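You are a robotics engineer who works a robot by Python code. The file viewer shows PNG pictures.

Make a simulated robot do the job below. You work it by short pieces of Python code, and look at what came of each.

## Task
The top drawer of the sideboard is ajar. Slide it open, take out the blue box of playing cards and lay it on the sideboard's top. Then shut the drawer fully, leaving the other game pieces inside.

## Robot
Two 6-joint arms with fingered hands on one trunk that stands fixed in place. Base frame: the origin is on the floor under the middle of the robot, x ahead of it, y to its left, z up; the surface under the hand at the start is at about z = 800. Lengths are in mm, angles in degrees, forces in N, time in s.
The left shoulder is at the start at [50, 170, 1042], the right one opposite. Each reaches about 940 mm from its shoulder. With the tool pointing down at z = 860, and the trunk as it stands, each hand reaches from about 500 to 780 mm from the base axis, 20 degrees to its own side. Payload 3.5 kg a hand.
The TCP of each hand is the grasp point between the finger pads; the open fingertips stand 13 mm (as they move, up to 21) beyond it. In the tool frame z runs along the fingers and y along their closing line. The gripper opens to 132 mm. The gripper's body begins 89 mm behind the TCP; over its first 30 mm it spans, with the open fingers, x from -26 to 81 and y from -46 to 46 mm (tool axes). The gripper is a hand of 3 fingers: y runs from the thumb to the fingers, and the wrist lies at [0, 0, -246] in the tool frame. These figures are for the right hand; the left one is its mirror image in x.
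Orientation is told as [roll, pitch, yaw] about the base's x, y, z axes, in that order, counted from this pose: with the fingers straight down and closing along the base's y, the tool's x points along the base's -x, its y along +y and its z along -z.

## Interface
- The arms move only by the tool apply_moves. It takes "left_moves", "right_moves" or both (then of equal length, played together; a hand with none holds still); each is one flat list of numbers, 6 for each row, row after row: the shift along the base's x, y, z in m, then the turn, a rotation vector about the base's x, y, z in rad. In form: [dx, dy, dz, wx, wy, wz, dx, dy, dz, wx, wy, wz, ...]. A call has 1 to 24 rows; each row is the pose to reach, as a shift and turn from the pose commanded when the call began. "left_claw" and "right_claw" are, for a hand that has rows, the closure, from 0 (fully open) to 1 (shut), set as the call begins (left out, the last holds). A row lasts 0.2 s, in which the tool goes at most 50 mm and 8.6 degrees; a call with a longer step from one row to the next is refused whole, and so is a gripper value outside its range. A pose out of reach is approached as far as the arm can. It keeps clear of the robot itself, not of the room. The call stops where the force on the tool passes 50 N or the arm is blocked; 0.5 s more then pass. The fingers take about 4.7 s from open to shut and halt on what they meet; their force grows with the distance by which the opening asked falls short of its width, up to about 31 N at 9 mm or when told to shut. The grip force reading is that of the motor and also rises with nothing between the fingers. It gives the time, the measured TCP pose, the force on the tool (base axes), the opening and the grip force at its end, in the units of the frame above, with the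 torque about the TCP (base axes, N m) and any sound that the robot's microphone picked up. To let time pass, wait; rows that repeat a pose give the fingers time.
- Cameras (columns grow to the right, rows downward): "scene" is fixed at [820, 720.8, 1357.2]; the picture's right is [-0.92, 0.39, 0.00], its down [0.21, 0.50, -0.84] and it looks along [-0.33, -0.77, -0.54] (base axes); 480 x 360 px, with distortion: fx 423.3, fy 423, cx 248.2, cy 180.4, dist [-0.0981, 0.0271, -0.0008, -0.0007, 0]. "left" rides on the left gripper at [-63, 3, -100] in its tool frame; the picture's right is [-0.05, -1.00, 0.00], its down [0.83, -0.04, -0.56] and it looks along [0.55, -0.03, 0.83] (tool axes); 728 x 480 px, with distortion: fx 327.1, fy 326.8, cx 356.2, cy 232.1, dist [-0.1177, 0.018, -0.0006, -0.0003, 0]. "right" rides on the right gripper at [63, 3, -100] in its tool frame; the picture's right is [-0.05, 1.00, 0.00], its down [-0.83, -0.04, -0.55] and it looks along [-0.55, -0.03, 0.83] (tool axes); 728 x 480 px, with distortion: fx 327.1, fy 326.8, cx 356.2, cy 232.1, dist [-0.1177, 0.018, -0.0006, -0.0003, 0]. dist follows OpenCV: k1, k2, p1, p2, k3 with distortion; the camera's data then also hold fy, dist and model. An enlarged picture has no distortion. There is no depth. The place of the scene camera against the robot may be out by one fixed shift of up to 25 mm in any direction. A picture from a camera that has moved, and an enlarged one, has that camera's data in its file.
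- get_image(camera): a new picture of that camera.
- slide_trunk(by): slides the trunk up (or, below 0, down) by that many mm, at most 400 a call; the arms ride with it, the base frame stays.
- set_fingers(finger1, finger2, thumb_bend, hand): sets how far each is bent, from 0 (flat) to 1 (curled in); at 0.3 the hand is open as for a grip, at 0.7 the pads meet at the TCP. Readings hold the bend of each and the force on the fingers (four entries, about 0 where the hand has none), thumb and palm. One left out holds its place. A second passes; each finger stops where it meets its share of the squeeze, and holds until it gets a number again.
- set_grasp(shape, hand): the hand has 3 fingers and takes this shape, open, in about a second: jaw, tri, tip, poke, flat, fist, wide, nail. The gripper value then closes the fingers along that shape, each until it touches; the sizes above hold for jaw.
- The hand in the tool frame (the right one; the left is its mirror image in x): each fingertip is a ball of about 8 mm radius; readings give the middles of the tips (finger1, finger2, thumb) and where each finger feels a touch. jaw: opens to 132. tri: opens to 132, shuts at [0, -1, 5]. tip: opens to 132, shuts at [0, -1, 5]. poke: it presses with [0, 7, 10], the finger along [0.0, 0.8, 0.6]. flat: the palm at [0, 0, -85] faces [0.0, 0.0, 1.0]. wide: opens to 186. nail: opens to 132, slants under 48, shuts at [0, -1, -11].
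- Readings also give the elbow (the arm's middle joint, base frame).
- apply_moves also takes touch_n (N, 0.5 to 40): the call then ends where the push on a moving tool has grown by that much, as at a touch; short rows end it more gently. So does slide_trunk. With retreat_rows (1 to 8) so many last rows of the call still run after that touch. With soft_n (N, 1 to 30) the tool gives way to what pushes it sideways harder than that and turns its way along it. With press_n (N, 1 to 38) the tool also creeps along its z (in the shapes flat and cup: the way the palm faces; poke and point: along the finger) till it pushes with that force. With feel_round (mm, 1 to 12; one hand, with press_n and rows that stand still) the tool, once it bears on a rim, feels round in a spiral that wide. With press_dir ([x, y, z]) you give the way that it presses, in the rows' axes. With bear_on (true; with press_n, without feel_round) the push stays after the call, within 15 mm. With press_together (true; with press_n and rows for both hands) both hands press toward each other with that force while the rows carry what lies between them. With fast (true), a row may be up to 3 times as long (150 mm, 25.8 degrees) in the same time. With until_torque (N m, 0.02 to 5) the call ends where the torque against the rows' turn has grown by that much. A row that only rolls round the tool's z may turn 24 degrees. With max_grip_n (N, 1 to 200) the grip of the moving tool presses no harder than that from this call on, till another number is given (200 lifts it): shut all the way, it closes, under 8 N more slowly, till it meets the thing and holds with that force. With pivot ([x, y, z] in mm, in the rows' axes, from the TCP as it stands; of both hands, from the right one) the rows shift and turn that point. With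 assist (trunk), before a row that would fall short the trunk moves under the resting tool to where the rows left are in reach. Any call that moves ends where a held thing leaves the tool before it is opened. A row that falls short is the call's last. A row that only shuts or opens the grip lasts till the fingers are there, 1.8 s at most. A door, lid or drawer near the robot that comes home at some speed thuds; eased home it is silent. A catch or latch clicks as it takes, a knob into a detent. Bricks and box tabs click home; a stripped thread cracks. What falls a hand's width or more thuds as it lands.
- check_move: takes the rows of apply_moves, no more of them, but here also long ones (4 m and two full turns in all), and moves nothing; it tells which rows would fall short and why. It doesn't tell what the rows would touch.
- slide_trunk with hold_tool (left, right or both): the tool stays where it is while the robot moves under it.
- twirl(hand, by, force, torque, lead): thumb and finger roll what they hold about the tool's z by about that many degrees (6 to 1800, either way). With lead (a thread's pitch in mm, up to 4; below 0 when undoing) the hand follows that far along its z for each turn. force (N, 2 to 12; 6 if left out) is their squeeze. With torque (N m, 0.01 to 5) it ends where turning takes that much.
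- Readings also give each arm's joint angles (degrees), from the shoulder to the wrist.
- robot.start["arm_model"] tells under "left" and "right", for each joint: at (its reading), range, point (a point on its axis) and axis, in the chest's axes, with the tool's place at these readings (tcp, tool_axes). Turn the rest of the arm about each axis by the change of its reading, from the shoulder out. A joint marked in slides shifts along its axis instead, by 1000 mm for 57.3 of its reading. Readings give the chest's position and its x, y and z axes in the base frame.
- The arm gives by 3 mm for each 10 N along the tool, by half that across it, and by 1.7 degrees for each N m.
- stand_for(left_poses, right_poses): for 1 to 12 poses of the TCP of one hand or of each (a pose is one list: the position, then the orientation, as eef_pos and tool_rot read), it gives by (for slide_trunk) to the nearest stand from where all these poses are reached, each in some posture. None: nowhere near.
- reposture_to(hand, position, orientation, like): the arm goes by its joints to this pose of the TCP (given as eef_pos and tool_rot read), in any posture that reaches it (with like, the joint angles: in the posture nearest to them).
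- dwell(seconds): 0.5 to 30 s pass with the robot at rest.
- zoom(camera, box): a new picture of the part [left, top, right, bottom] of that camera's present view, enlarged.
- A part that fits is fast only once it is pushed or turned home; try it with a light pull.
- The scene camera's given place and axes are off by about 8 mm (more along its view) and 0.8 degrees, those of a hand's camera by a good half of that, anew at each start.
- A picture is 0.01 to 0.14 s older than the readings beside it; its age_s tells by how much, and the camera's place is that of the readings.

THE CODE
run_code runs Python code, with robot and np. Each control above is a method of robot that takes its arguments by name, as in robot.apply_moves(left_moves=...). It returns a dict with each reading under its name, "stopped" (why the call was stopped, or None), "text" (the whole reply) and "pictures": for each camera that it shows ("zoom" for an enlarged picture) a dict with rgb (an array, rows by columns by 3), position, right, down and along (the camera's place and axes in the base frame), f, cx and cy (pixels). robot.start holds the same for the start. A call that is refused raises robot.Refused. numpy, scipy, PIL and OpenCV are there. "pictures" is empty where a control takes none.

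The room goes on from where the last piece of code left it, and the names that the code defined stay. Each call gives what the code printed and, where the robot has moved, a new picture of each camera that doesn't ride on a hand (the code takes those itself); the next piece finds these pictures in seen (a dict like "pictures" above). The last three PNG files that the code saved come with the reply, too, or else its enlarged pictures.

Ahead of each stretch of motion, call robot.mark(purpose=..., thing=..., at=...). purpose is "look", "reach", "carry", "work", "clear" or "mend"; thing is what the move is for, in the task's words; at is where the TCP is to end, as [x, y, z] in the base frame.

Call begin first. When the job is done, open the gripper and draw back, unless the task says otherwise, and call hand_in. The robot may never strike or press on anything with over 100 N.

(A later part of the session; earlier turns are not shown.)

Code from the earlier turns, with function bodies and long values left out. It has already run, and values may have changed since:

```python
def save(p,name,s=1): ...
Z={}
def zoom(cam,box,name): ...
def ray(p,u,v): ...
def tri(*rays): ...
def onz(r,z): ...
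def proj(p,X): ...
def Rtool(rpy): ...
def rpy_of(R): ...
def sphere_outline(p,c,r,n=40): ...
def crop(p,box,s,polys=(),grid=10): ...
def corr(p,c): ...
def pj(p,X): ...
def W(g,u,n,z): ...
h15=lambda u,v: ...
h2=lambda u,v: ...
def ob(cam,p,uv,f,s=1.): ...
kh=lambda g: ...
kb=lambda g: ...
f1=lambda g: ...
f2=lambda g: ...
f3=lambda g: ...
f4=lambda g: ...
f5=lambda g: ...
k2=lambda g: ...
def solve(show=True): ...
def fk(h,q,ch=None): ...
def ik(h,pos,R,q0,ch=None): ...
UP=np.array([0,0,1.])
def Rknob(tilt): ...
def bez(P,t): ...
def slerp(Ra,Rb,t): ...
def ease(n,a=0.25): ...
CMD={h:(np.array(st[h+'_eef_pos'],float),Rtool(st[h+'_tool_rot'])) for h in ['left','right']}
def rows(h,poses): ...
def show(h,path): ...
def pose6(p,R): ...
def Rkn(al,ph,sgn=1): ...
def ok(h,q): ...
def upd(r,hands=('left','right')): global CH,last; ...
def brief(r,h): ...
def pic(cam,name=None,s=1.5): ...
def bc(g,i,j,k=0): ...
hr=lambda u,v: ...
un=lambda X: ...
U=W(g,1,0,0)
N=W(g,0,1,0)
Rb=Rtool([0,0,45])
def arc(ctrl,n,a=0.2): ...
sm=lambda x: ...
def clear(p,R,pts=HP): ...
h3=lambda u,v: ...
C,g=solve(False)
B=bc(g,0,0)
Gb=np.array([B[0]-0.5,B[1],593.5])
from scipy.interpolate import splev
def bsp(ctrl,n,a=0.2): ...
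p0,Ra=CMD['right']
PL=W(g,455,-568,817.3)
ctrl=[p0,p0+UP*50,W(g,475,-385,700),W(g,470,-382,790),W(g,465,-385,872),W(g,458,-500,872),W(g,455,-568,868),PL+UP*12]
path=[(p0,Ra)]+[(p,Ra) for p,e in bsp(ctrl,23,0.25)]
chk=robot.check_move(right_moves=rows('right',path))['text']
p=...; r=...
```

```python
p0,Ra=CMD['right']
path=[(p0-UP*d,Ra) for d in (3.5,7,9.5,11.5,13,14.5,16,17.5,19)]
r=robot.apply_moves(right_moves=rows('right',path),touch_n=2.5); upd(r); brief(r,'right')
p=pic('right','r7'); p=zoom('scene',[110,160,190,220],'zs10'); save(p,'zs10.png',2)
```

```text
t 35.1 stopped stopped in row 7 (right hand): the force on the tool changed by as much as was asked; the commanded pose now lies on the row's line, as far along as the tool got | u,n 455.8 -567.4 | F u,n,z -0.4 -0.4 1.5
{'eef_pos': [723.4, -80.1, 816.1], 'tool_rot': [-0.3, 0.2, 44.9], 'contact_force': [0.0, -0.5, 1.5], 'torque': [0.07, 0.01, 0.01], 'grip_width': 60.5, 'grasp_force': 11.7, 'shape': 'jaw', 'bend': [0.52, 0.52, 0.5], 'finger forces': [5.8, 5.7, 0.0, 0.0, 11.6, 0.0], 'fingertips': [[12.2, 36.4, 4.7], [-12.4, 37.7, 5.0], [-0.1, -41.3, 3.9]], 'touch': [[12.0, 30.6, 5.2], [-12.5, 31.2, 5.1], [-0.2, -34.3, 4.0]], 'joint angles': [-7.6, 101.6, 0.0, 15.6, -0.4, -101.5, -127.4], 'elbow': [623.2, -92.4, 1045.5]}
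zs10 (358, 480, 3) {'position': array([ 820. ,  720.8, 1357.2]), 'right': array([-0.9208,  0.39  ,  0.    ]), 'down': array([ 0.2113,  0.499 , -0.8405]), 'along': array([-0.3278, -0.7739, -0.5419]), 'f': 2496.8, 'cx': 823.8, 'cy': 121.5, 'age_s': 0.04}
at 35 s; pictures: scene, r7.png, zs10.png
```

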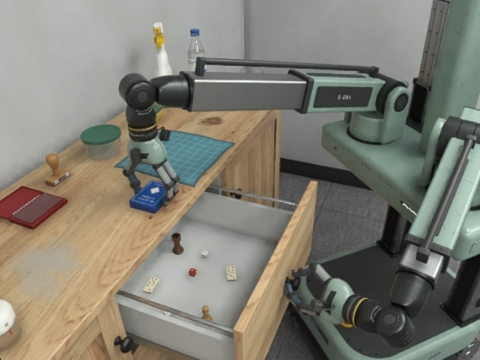

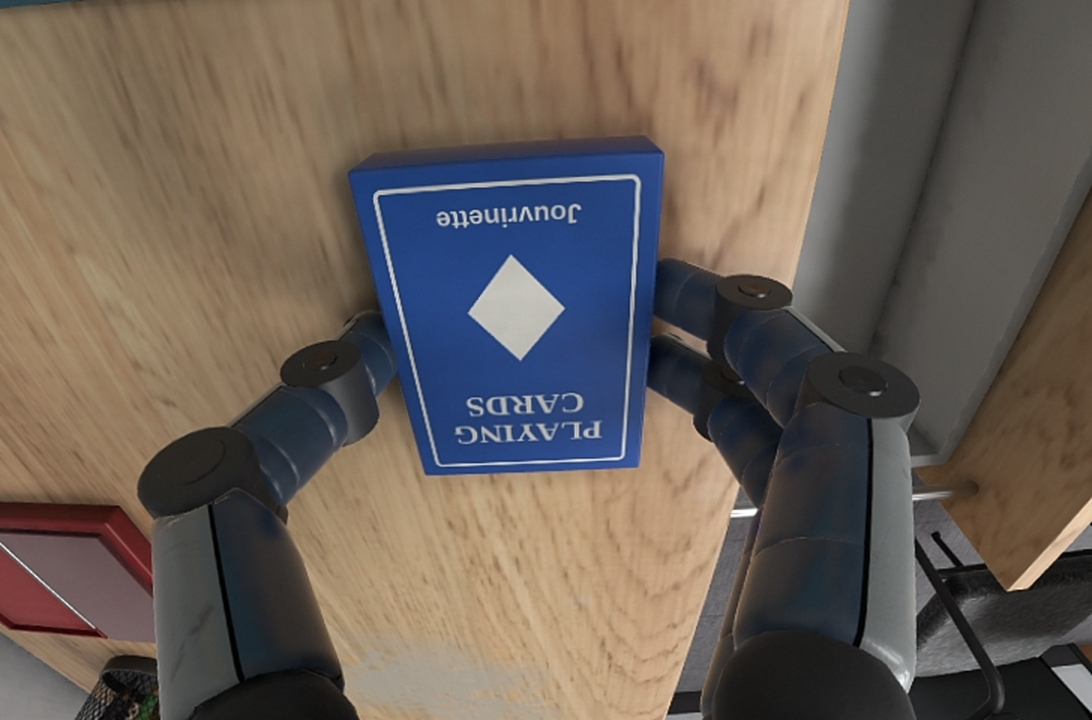

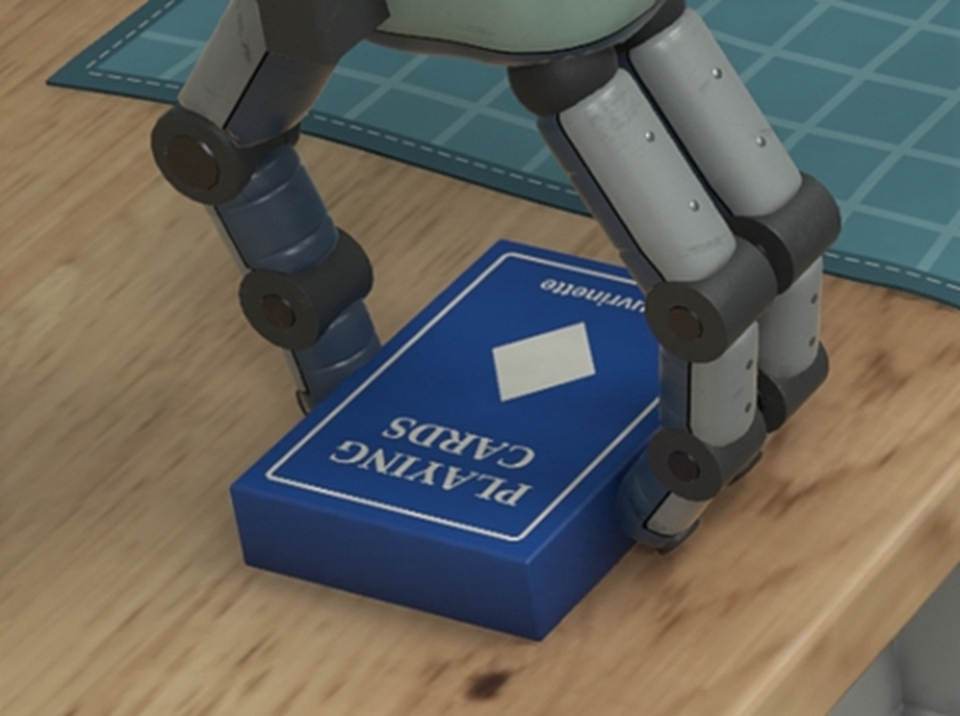

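```python
p0,Ra=CMD['right']; E=W(g,385,-520,925)
path=[(p,Ra) for p,e in bsp([p0,p0+UP*35,W(g,445,-562,890),E],9,0.35)]
chk=robot.check_move(right_moves=rows('right',path))['text']; print(chk)
if chk.startswith('every row'):
    robot.mark(purpose='clear',thing='blue box of playing cards',at=[float(x) for x in E])
    r=robot.apply_moves(right_moves=[0]*6,right_claw=0.33); brief(r,'right')
    if r['right_grip_width']>76:
        r=robot.apply_moves(right_moves=rows('right',path),right_claw=0); upd(r); brief(r,'right'); brief(r,'left')
p=pic('right','r8'); p=zoom('scene',[60,170,290,350],'zs11'); save(p,'zs11.png',2)
```

```text
every row is in reach
right fingertips at the last pose, as now bent (base frame): [[605.0, -81.0, 920.0], [622.0, -64.0, 920.0], [669.0, -128.0, 921.0]]
t 36.2 stopped None | u,n 455.7 -567.7 | F u,n,z -0.5 1.3 -0.2
{'eef_pos': [723.5, -80.4, 816.0], 'tool_rot': [-0.3, 0.2, 44.9], 'contact_force': [-1.3, 0.6, -0.2], 'mean force': [-0.08, 0.04, 0.21], 'torque': [0.01, 0.01, 0.01], 'grip_width': 86.0, 'grasp_force': 0.0, 'shape': 'jaw', 'bend': [0.44, 0.43, 0.44], 'finger forces': [0.0, 0.0, 0.0, 0.0, 0.0, 0.0], 'fingertips': [[11.9, 52.5, 5.4], [-11.8, 52.0, 5.3], [0.6, -54.4, 3.7]], 'joint angles': [-7.6, 101.6, 0.0, 15.6, -0.4, -101.5, -127.4], 'elbow': [623.2, -92.4, 1045.5]}
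t 38.4 stopped None | u,n 383.8 -520.5 | F u,n,z 0.8 0.0 0.4
{'eef_pos': [639.3, -97.7, 925.6], 'tool_rot': [-0.4, 0.1, 44.8], 'contact_force': [0.6, 0.6, 0.4], 'torque': [-0.02, 0.02, -0.01], 'grip_width': 131.6, 'grasp_force': 0.1, 'shape': 'jaw', 'bend': [0.3, 0.3, 0.29], 'finger forces': [0.1, 0.1, 0.0, 0.1, 0.1, 0.0], 'fingertips': [[12.3, 74.0, 5.3], [-12.2, 73.7, 4.3], [0.0, -75.0, 3.3]], 'joint angles': [-7.1, 112.7, 0.0, 12.7, -0.4, -112.5, -128.0], 'elbow': [547.5, -107.9, 1131.4]}
t 38.4 stopped None | u,n 455.8 -224.3 | F u,n,z 2.2 -3.0 0.4
{'eef_pos': [481.2, 162.9, 664.2], 'tool_rot': [-72.2, -30.7, 11.6], 'contact_force': [3.7, -0.6, 0.4], 'torque': [-0.01, 0.0, -0.1], 'grip_width': 22.3, 'grasp_force': 22.0, 'shape': 'jaw', 'bend': [0.69, 0.62, 0.61], 'finger forces': [13.3, 10.6, 0.0, 0.0, 18.7, 0.0], 'fingertips': [[-12.0, 8.7, 6.5], [12.1, 22.1, 5.5], [-0.1, -21.8, 2.8]], 'touch': [[-8.9, 11.5, -0.3], [10.9, 16.5, 4.7], [1.0, -16.3, 3.5]], 'joint angles': [31.8, 64.4, 0.0, 1.8, 71.6, -92.9, 30.5], 'elbow': [315.4, 337.5, 771.0]}
zs11 (358, 480, 3) {'position': array([ 820. ,  720.8, 1357.2]), 'right': array([-0.9208,  0.39  ,  0.    ]), 'down': array([ 0.2113,  0.499 , -0.8405]), 'along': array([-0.3278, -0.7739, -0.5419]), 'f': 814.5, 'cx': 386.1, 'cy': 20.1, 'age_s': 0.085}
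at 38 s; pictures: scene, r8.png, zs11.png
```

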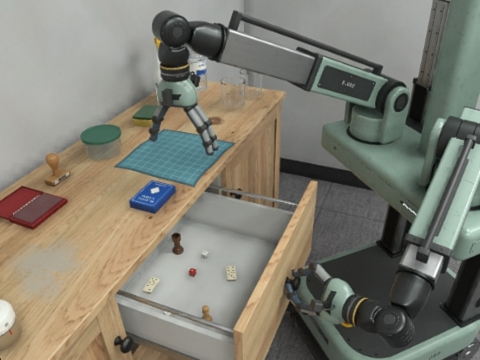

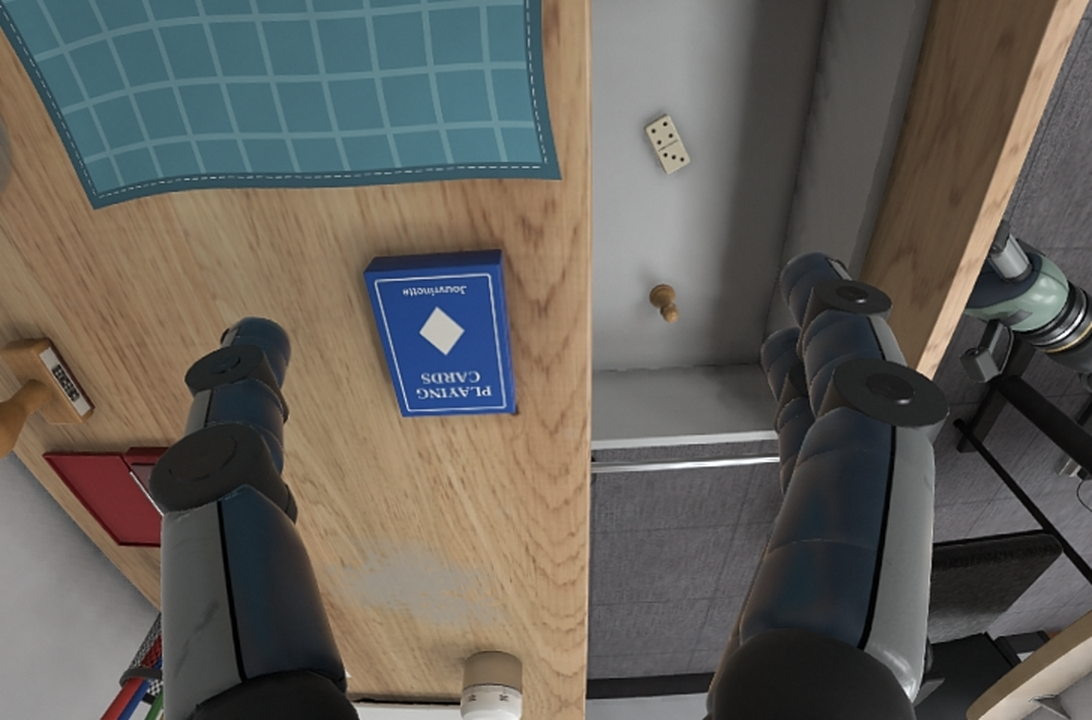

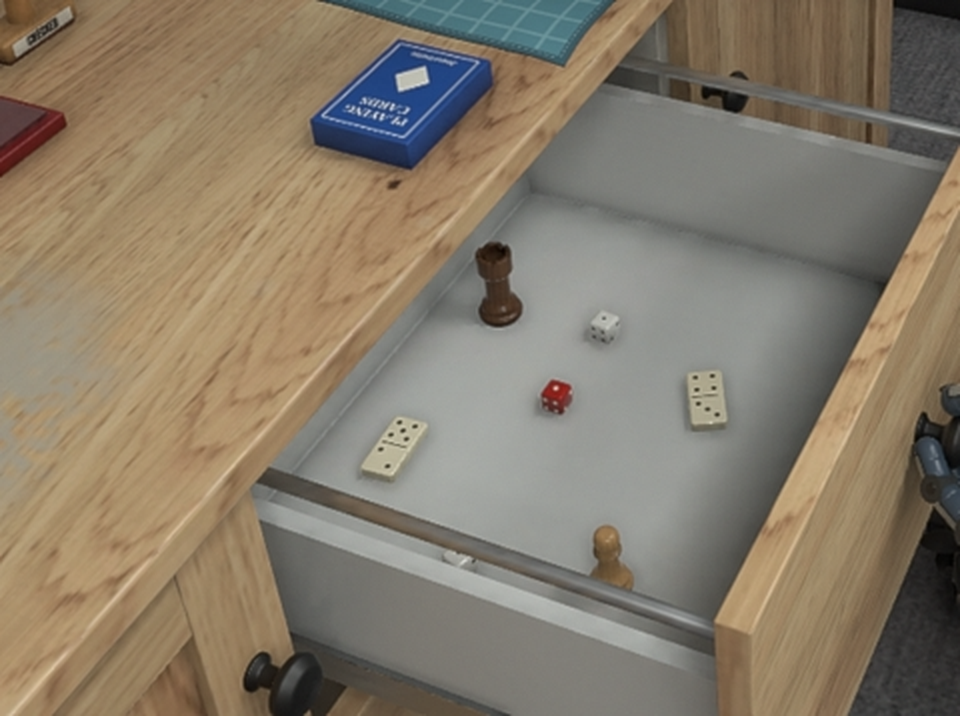

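```python
p0,Ra=CMD['left']
path=[(p0-N*228*t,Ra) for t in ease(23,0.22)]
chk=robot.check_move(left_moves=rows('left',path+[(p0-N*280,Ra)]))['text']; print(chk)
robot.mark(purpose='work',thing='top drawer',at=[float(x) for x in p0-N*259])
if chk.startswith('every row'):
    r=robot.apply_moves(left_moves=rows('left',path),soft_n=10); upd(r); brief(r,'left')
p=pic('left','l6'); p=zoom('scene',[90,170,290,350],'zs12'); save(p,'zs12.png',2)
```

```text
every row is in reach
left fingertips at the last pose, as now bent (base frame): [[693.0, -36.0, 661.0], [678.0, -34.0, 638.0], [669.0, -48.0, 681.0]]
t 43.3 stopped None | u,n 455.1 -445.6 | F u,n,z -0.5 12.5 0.3
{'eef_pos': [636.9, 5.6, 664.1], 'tool_rot': [-72.9, -31.0, 11.5], 'contact_force': [-9.2, 8.5, 0.3], 'torque': [-0.24, -0.33, -0.16], 'grip_width': 21.2, 'grasp_force': 21.8, 'shape': 'jaw', 'bend': [0.77, 0.63, 0.62], 'finger forces': [18.2, 9.4, 0.0, 0.0, 29.5, 0.1], 'fingertips': [[-12.1, -4.9, -3.4], [12.4, 20.3, 5.5], [0.4, -17.3, 1.4]], 'touch': [[-12.9, -4.5, -0.4], [13.1, 18.0, -0.1], [-2.0, -16.6, 3.9]], 'joint angles': [6.5, 68.8, 0.0, 7.1, 80.8, -71.8, 39.9], 'elbow': [461.6, 217.3, 763.3]}
zs12 (358, 480, 3) {'position': array([ 820. ,  720.8, 1357.2]), 'right': array([-0.9208,  0.39  ,  0.    ]), 'down': array([ 0.2113,  0.499 , -0.8405]), 'along': array([-0.3278, -0.7739, -0.5419]), 'f': 818.7, 'cx': 356.1, 'cy': 20.2, 'age_s': 0.078}
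at 43 s; pictures: scene, l6.png, zs12.png
```

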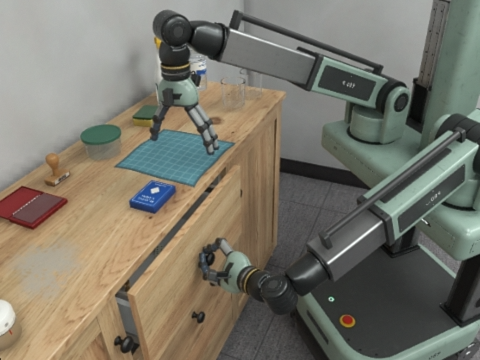

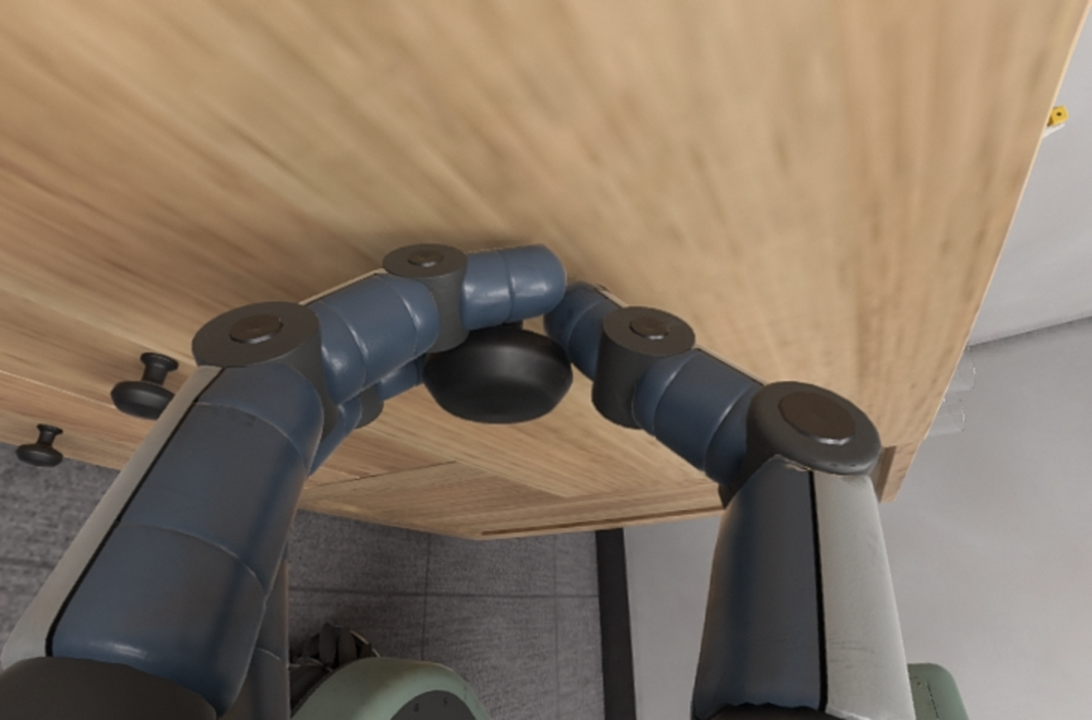

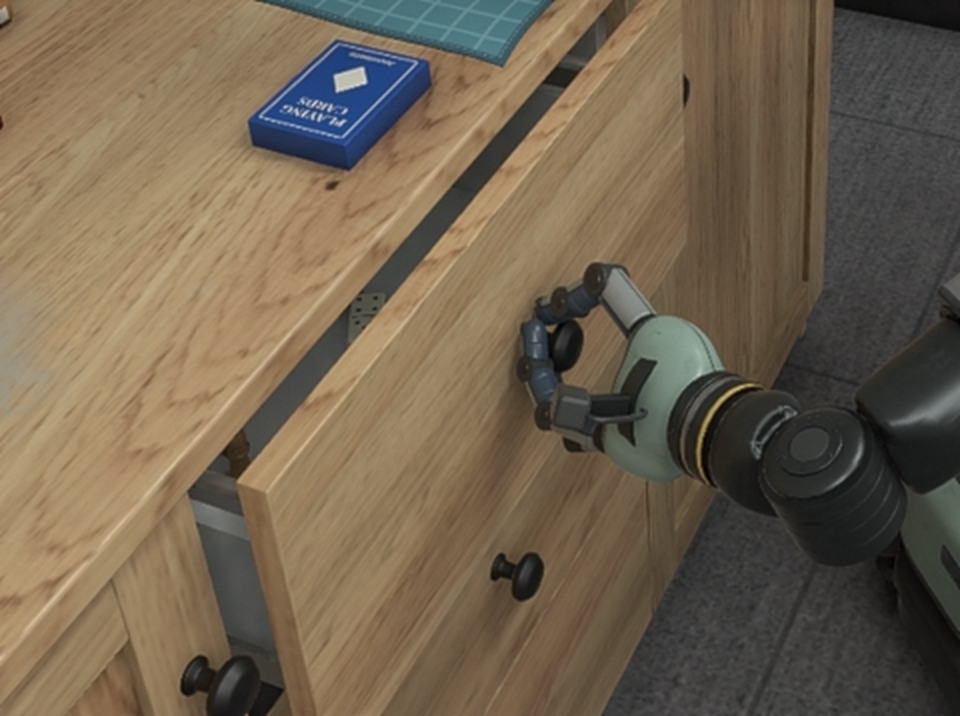

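```python
pc=corr(Z['zs12'],C['scene']); X=onz(ray(pc,*h2(267,493)),g['zf']); rem=X@N-(g['nk2']-g['lk']); print(un(X),'remaining',rem)
p0,Ra=CMD['left']
ds=[2.5]; 
while ds[-1]<rem+16 and len(ds)<24: ds.append(ds[-1]+(4.5 if ds[-1]<rem-12 else 2.2))
print(np.round(ds,1))
r=robot.apply_moves(left_moves=rows('left',[(p0-N*d,Ra) for d in ds]),touch_n=11); upd(r); brief(r,'left'); print([l for l in r['text'].split('\n') if not l.startswith(('left_','right_'))])
p=pic('left','l7'); p=zoom('scene',[90,170,290,350],'zs13'); save(p,'zs13.png',2)
```

```text
(696.7, -457.6, 777.5) remaining 43.63374784138023
[ 2.5  7.  11.5 16.  20.5 25.  29.5 34.  36.2 38.4 40.6 42.8 45.  47.2
 49.4 51.6 53.8 56.  58.2 60.4]
t 47.1 stopped stopped in row 16 (left hand): the force on the tool changed by as much as was asked; the commanded pose now lies on the row's line, as far along as the tool got | u,n 455.0 -490.2 | F u,n,z 1.5 4.1 0.7
{'eef_pos': [668.3, -26.0, 664.7], 'tool_rot': [-73.3, -31.2, 11.9], 'contact_force': [-1.8, 4.0, 0.7], 'torque': [-0.18, -0.27, -0.07], 'grip_width': 19.6, 'grasp_force': 22.0, 'shape': 'jaw', 'bend': [0.77, 0.63, 0.62], 'finger forces': [22.6, 10.2, 0.1, 0.1, 24.5, 0.0], 'fingertips': [[-11.9, -5.9, -2.7], [12.4, 20.3, 5.5], [0.1, -17.5, 1.4]], 'touch': [[-12.5, -4.0, -0.3], [13.0, 18.2, 0.1], [-0.1, -15.6, 0.8]], 'joint angles': [2.9, 69.7, 0.0, 8.6, 82.1, -68.6, 41.1], 'elbow': [491.5, 191.6, 763.0]}
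['time_s: 47.1', "left joints allow a turn about the tool's z of: [210.0, -130.0]", 'trunk travel left (down, up): [-409.0, 301.0]', 'chest position: [0.8, -0.1, 924.2]', 'chest axes: [[1.0, -0.0003, -0.0001], [0.0003, 1.0, -0.0003], [0.0001, 0.0003, 1.0]]', 'heard: click', "stopped in row 16 (left hand): the force on the tool changed by as much as was asked; the commanded pose now lies on the row's line, as far along as the tool got"]
zs13 (358, 480, 3) {'position': array([ 820. ,  720.8, 1357.2]), 'right': array([-0.9208,  0.39  ,  0.    ]), 'down': array([ 0.2113,  0.499 , -0.8405]), 'along': array([-0.3278, -0.7739, -0.5419]), 'f': 818.7, 'cx': 356.1, 'cy': 20.2, 'age_s': 0.097}
at 47 s; pictures: scene, l7.png, zs13.png
```

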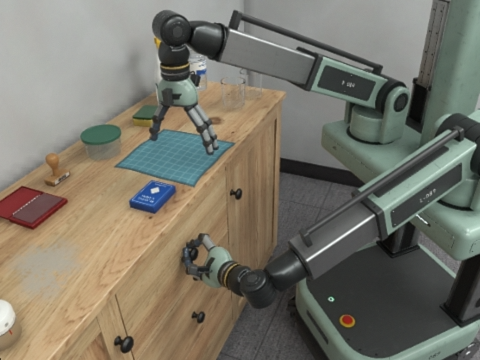

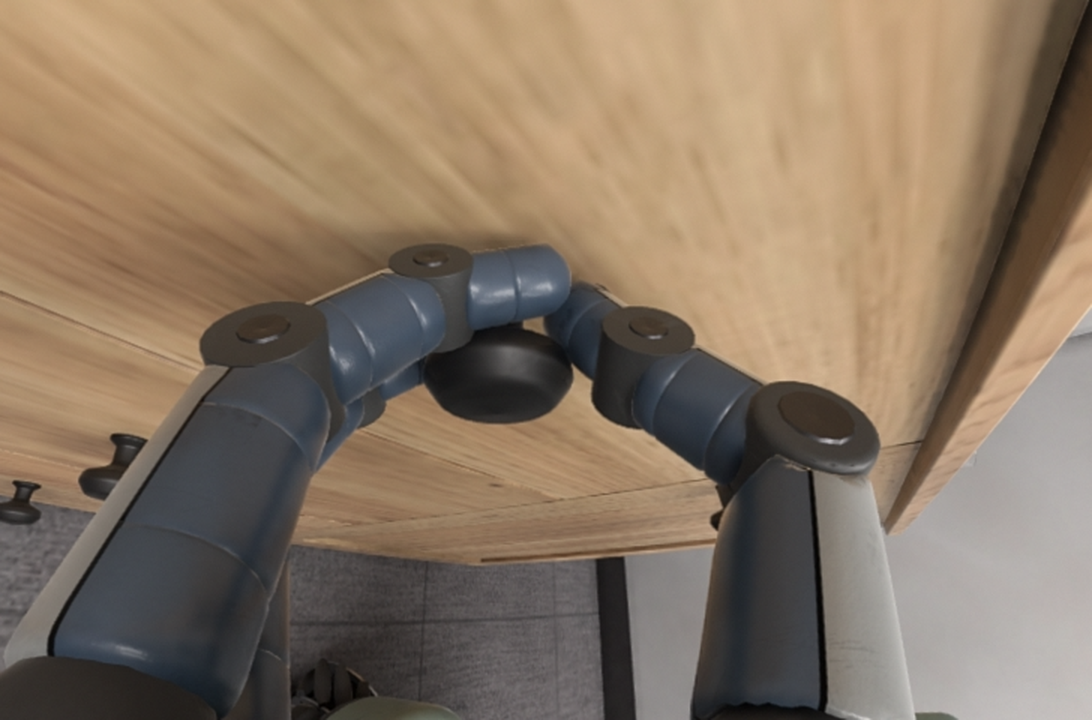

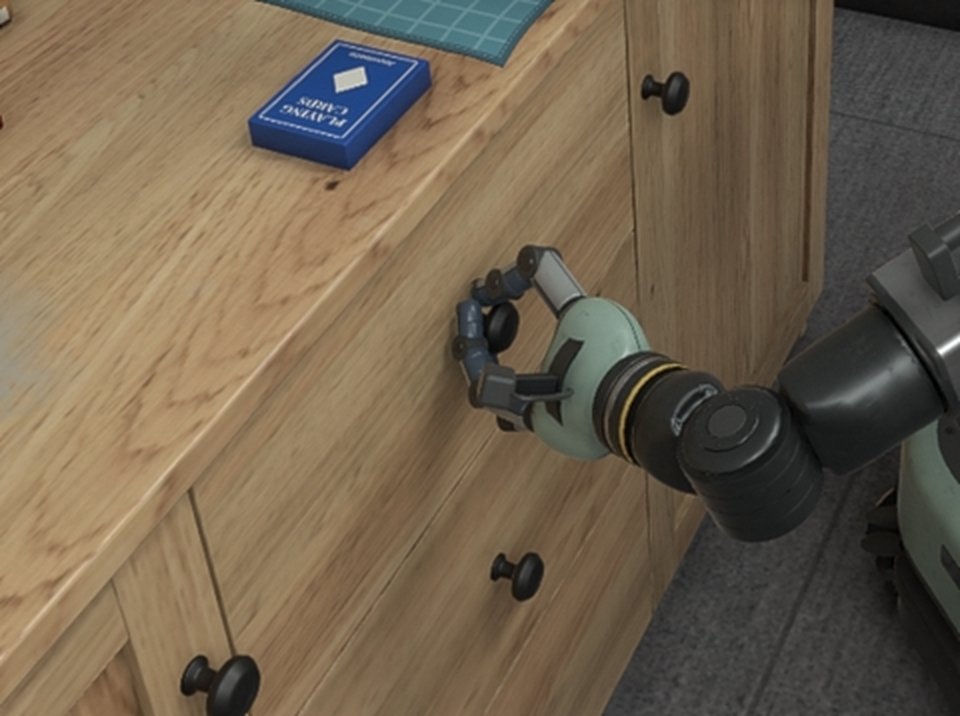

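```python
p0,Ra=CMD['left']; E2=p0+N*115+U*15+UP*12
robot.mark(purpose='clear',thing='knob of the top drawer',at=[float(x) for x in E2])
r=robot.apply_moves(left_moves=[0]*6*11,left_claw=0.45,soft_n=5); upd(r); brief(r,'left'); print([l for l in r['text'].split('\n') if not l.startswith(('left_','right_'))])
p=pic('left','l8')
```

```text
t 50.7 stopped None | u,n 454.6 -483.6 | F u,n,z -1.1 4.5 0.8
{'eef_pos': [663.4, -21.6, 664.5], 'tool_rot': [-71.1, -30.3, 12.3], 'contact_force': [-3.9, 2.4, 0.8], 'mean force': [-4.14, 4.84, -0.08], 'torque': [0.09, 0.06, 0.12], 'grip_width': 73.9, 'grasp_force': 0.0, 'shape': 'jaw', 'bend': [0.47, 0.48, 0.48], 'finger forces': [3.6, 0.1, 0.1, 0.0, 0.0, 0.1], 'fingertips': [[-12.3, 46.1, 5.4], [12.0, 44.2, 4.9], [0.2, -45.8, 4.3]], 'touch': [[-15.9, 48.3, 14.2], None, None], 'joint angles': [3.0, 70.1, 0.0, 7.9, 80.2, -67.0, 43.1], 'elbow': [480.2, 188.6, 767.7]}
['time_s: 50.7', "left joints allow a turn about the tool's z of: [210.0, -130.0]", 'trunk travel left (down, up): [-409.0, 301.0]', 'chest position: [0.5, -0.1, 924.2]', 'chest axes: [[1.0, -0.0001, 0.0], [0.0001, 1.0, -0.0002], [0.0, 0.0002, 1.0]]']
at 51 s; pictures: scene, l8.png
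```

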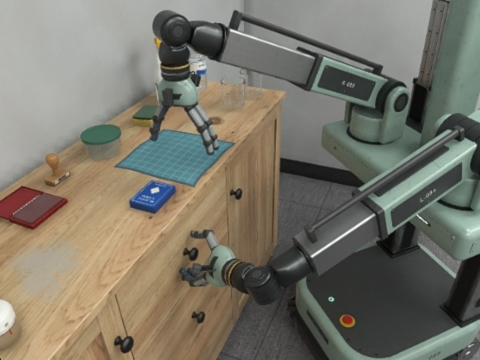

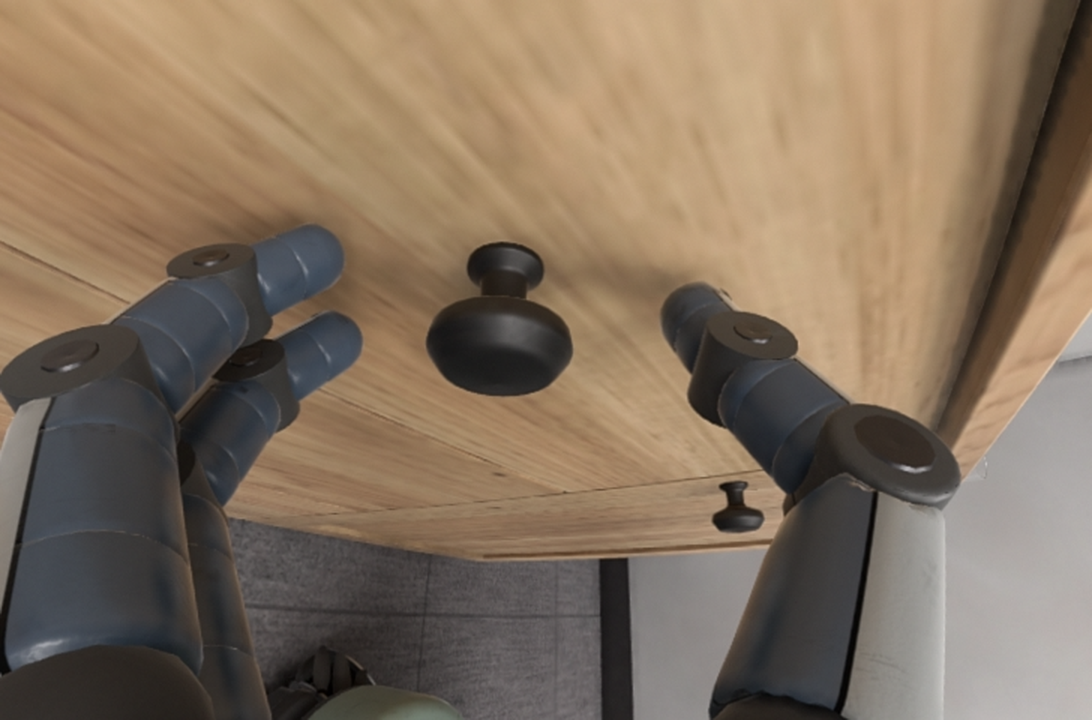

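```python
p0,Ra=CMD['left']
path=[(p0+(E2-p0)*t,Ra) for t in ease(8,0.35)]
r=robot.apply_moves(left_moves=rows('left',path),left_claw=0); upd(r); brief(r,'left')
p=pic('left','l9'); p=zoom('scene',[90,170,290,350],'zs14'); save(p,'zs14.png',2); p=pic('scene','sfin',2)
```

```text
t 52.9 stopped None | u,n 468.9 -376.2 | F u,n,z 0.1 -0.1 0.1
{'eef_pos': [597.7, 64.5, 676.6], 'tool_rot': [-71.3, -30.4, 12.2], 'contact_force': [0.2, 0.0, 0.1], 'torque': [0.0, 0.01, 0.03], 'grip_width': 131.2, 'grasp_force': 0.0, 'shape': 'jaw', 'bend': [0.3, 0.3, 0.31], 'finger forces': [0.0, 0.0, 0.1, 0.1, 0.0, 0.0], 'fingertips': [[-12.2, 74.4, 6.9], [11.7, 74.5, 4.9], [-0.8, -75.5, 3.5]], 'joint angles': [14.0, 69.3, 0.0, 5.0, 77.4, -77.2, 40.1], 'elbow': [420.4, 265.6, 779.9]}
zs14 (358, 480, 3) {'position': array([ 820. ,  720.8, 1357.2]), 'right': array([-0.9208,  0.39  ,  0.    ]), 'down': array([ 0.2113,  0.499 , -0.8405]), 'along': array([-0.3278, -0.7739, -0.5419]), 'f': 818.7, 'cx': 356.1, 'cy': 20.2, 'age_s': 0.069}
at 53 s; pictures: scene, l9.png, zs14.png, sfin.png
```

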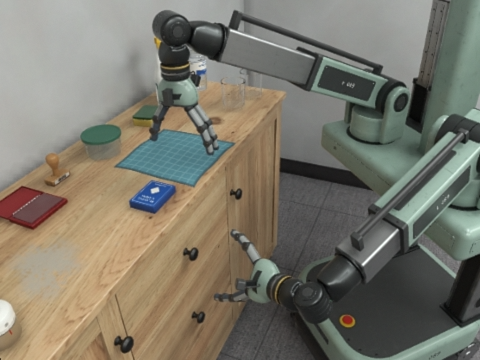

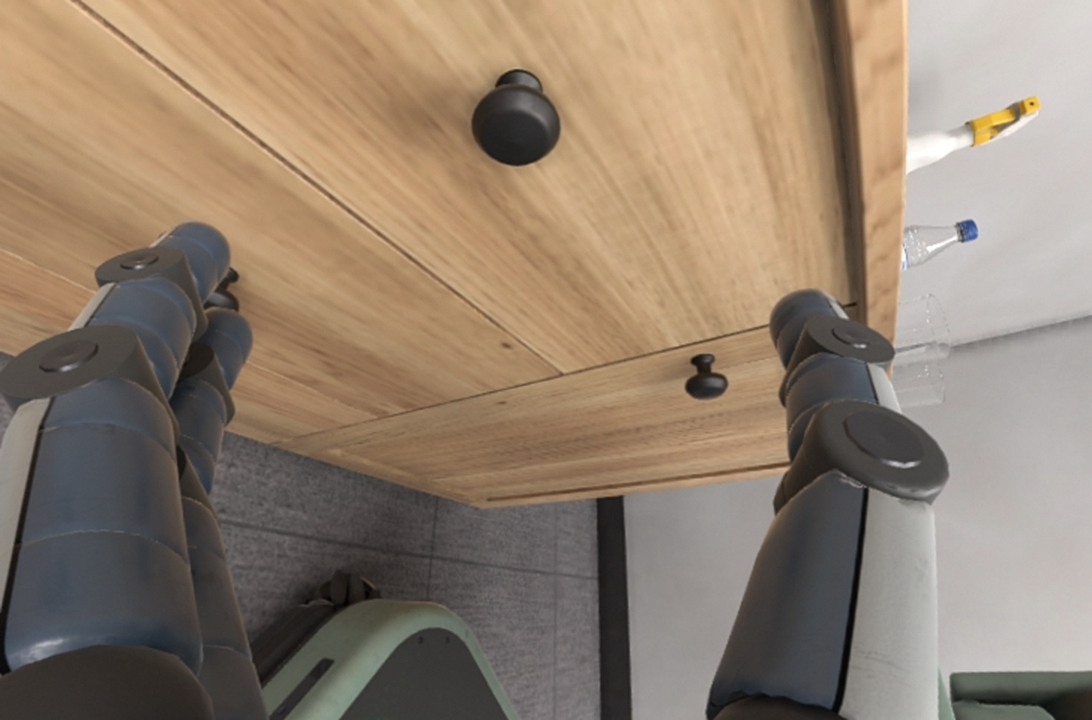

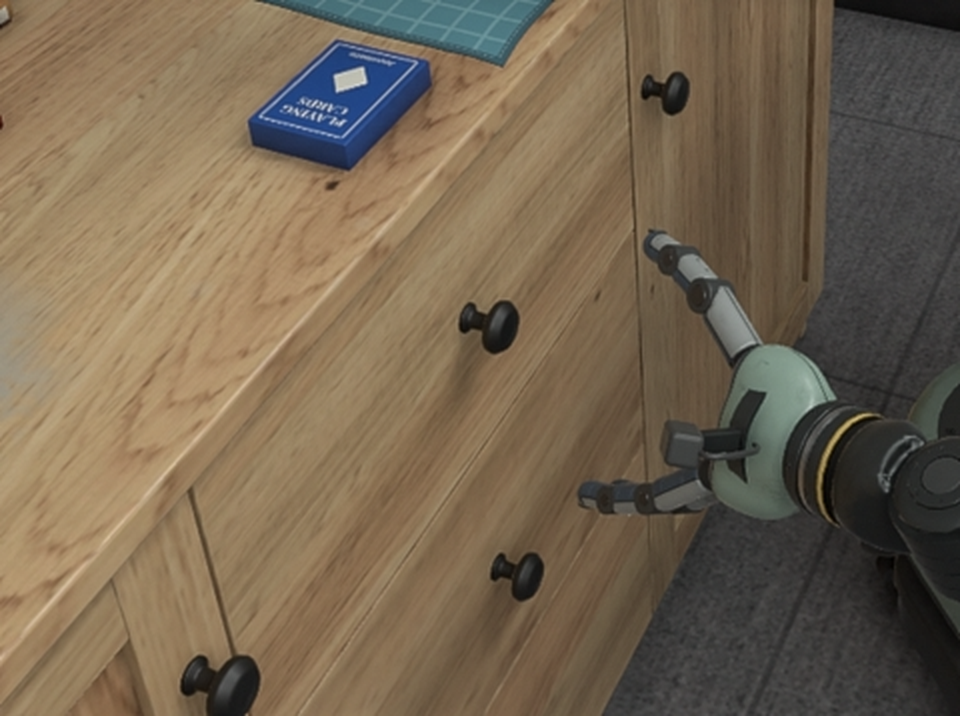

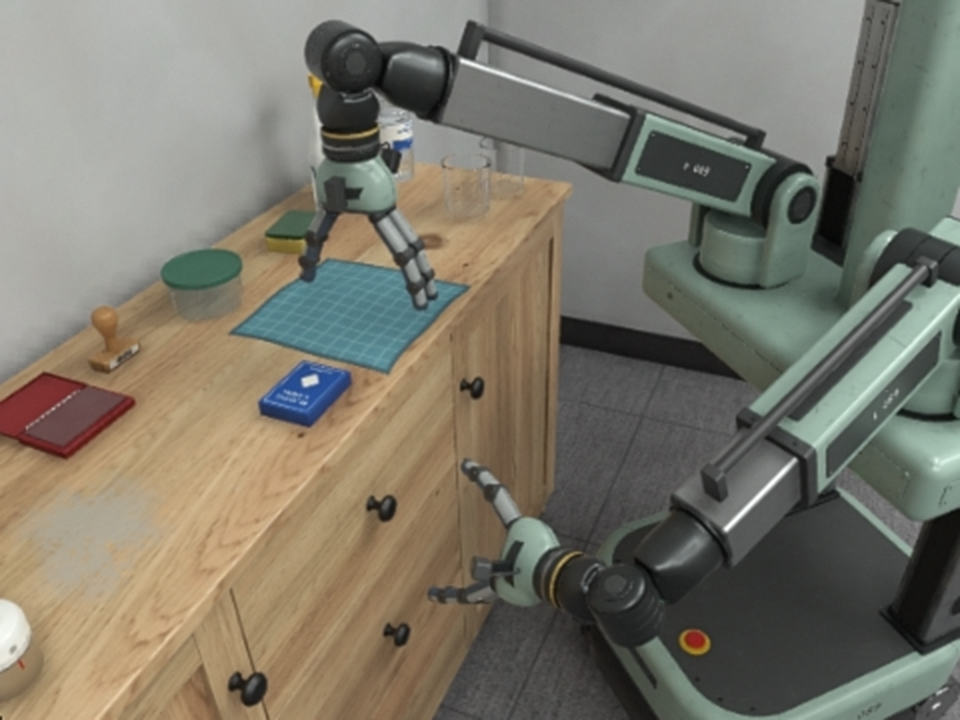

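Request:
hand_in()

```text
Handed in.
```

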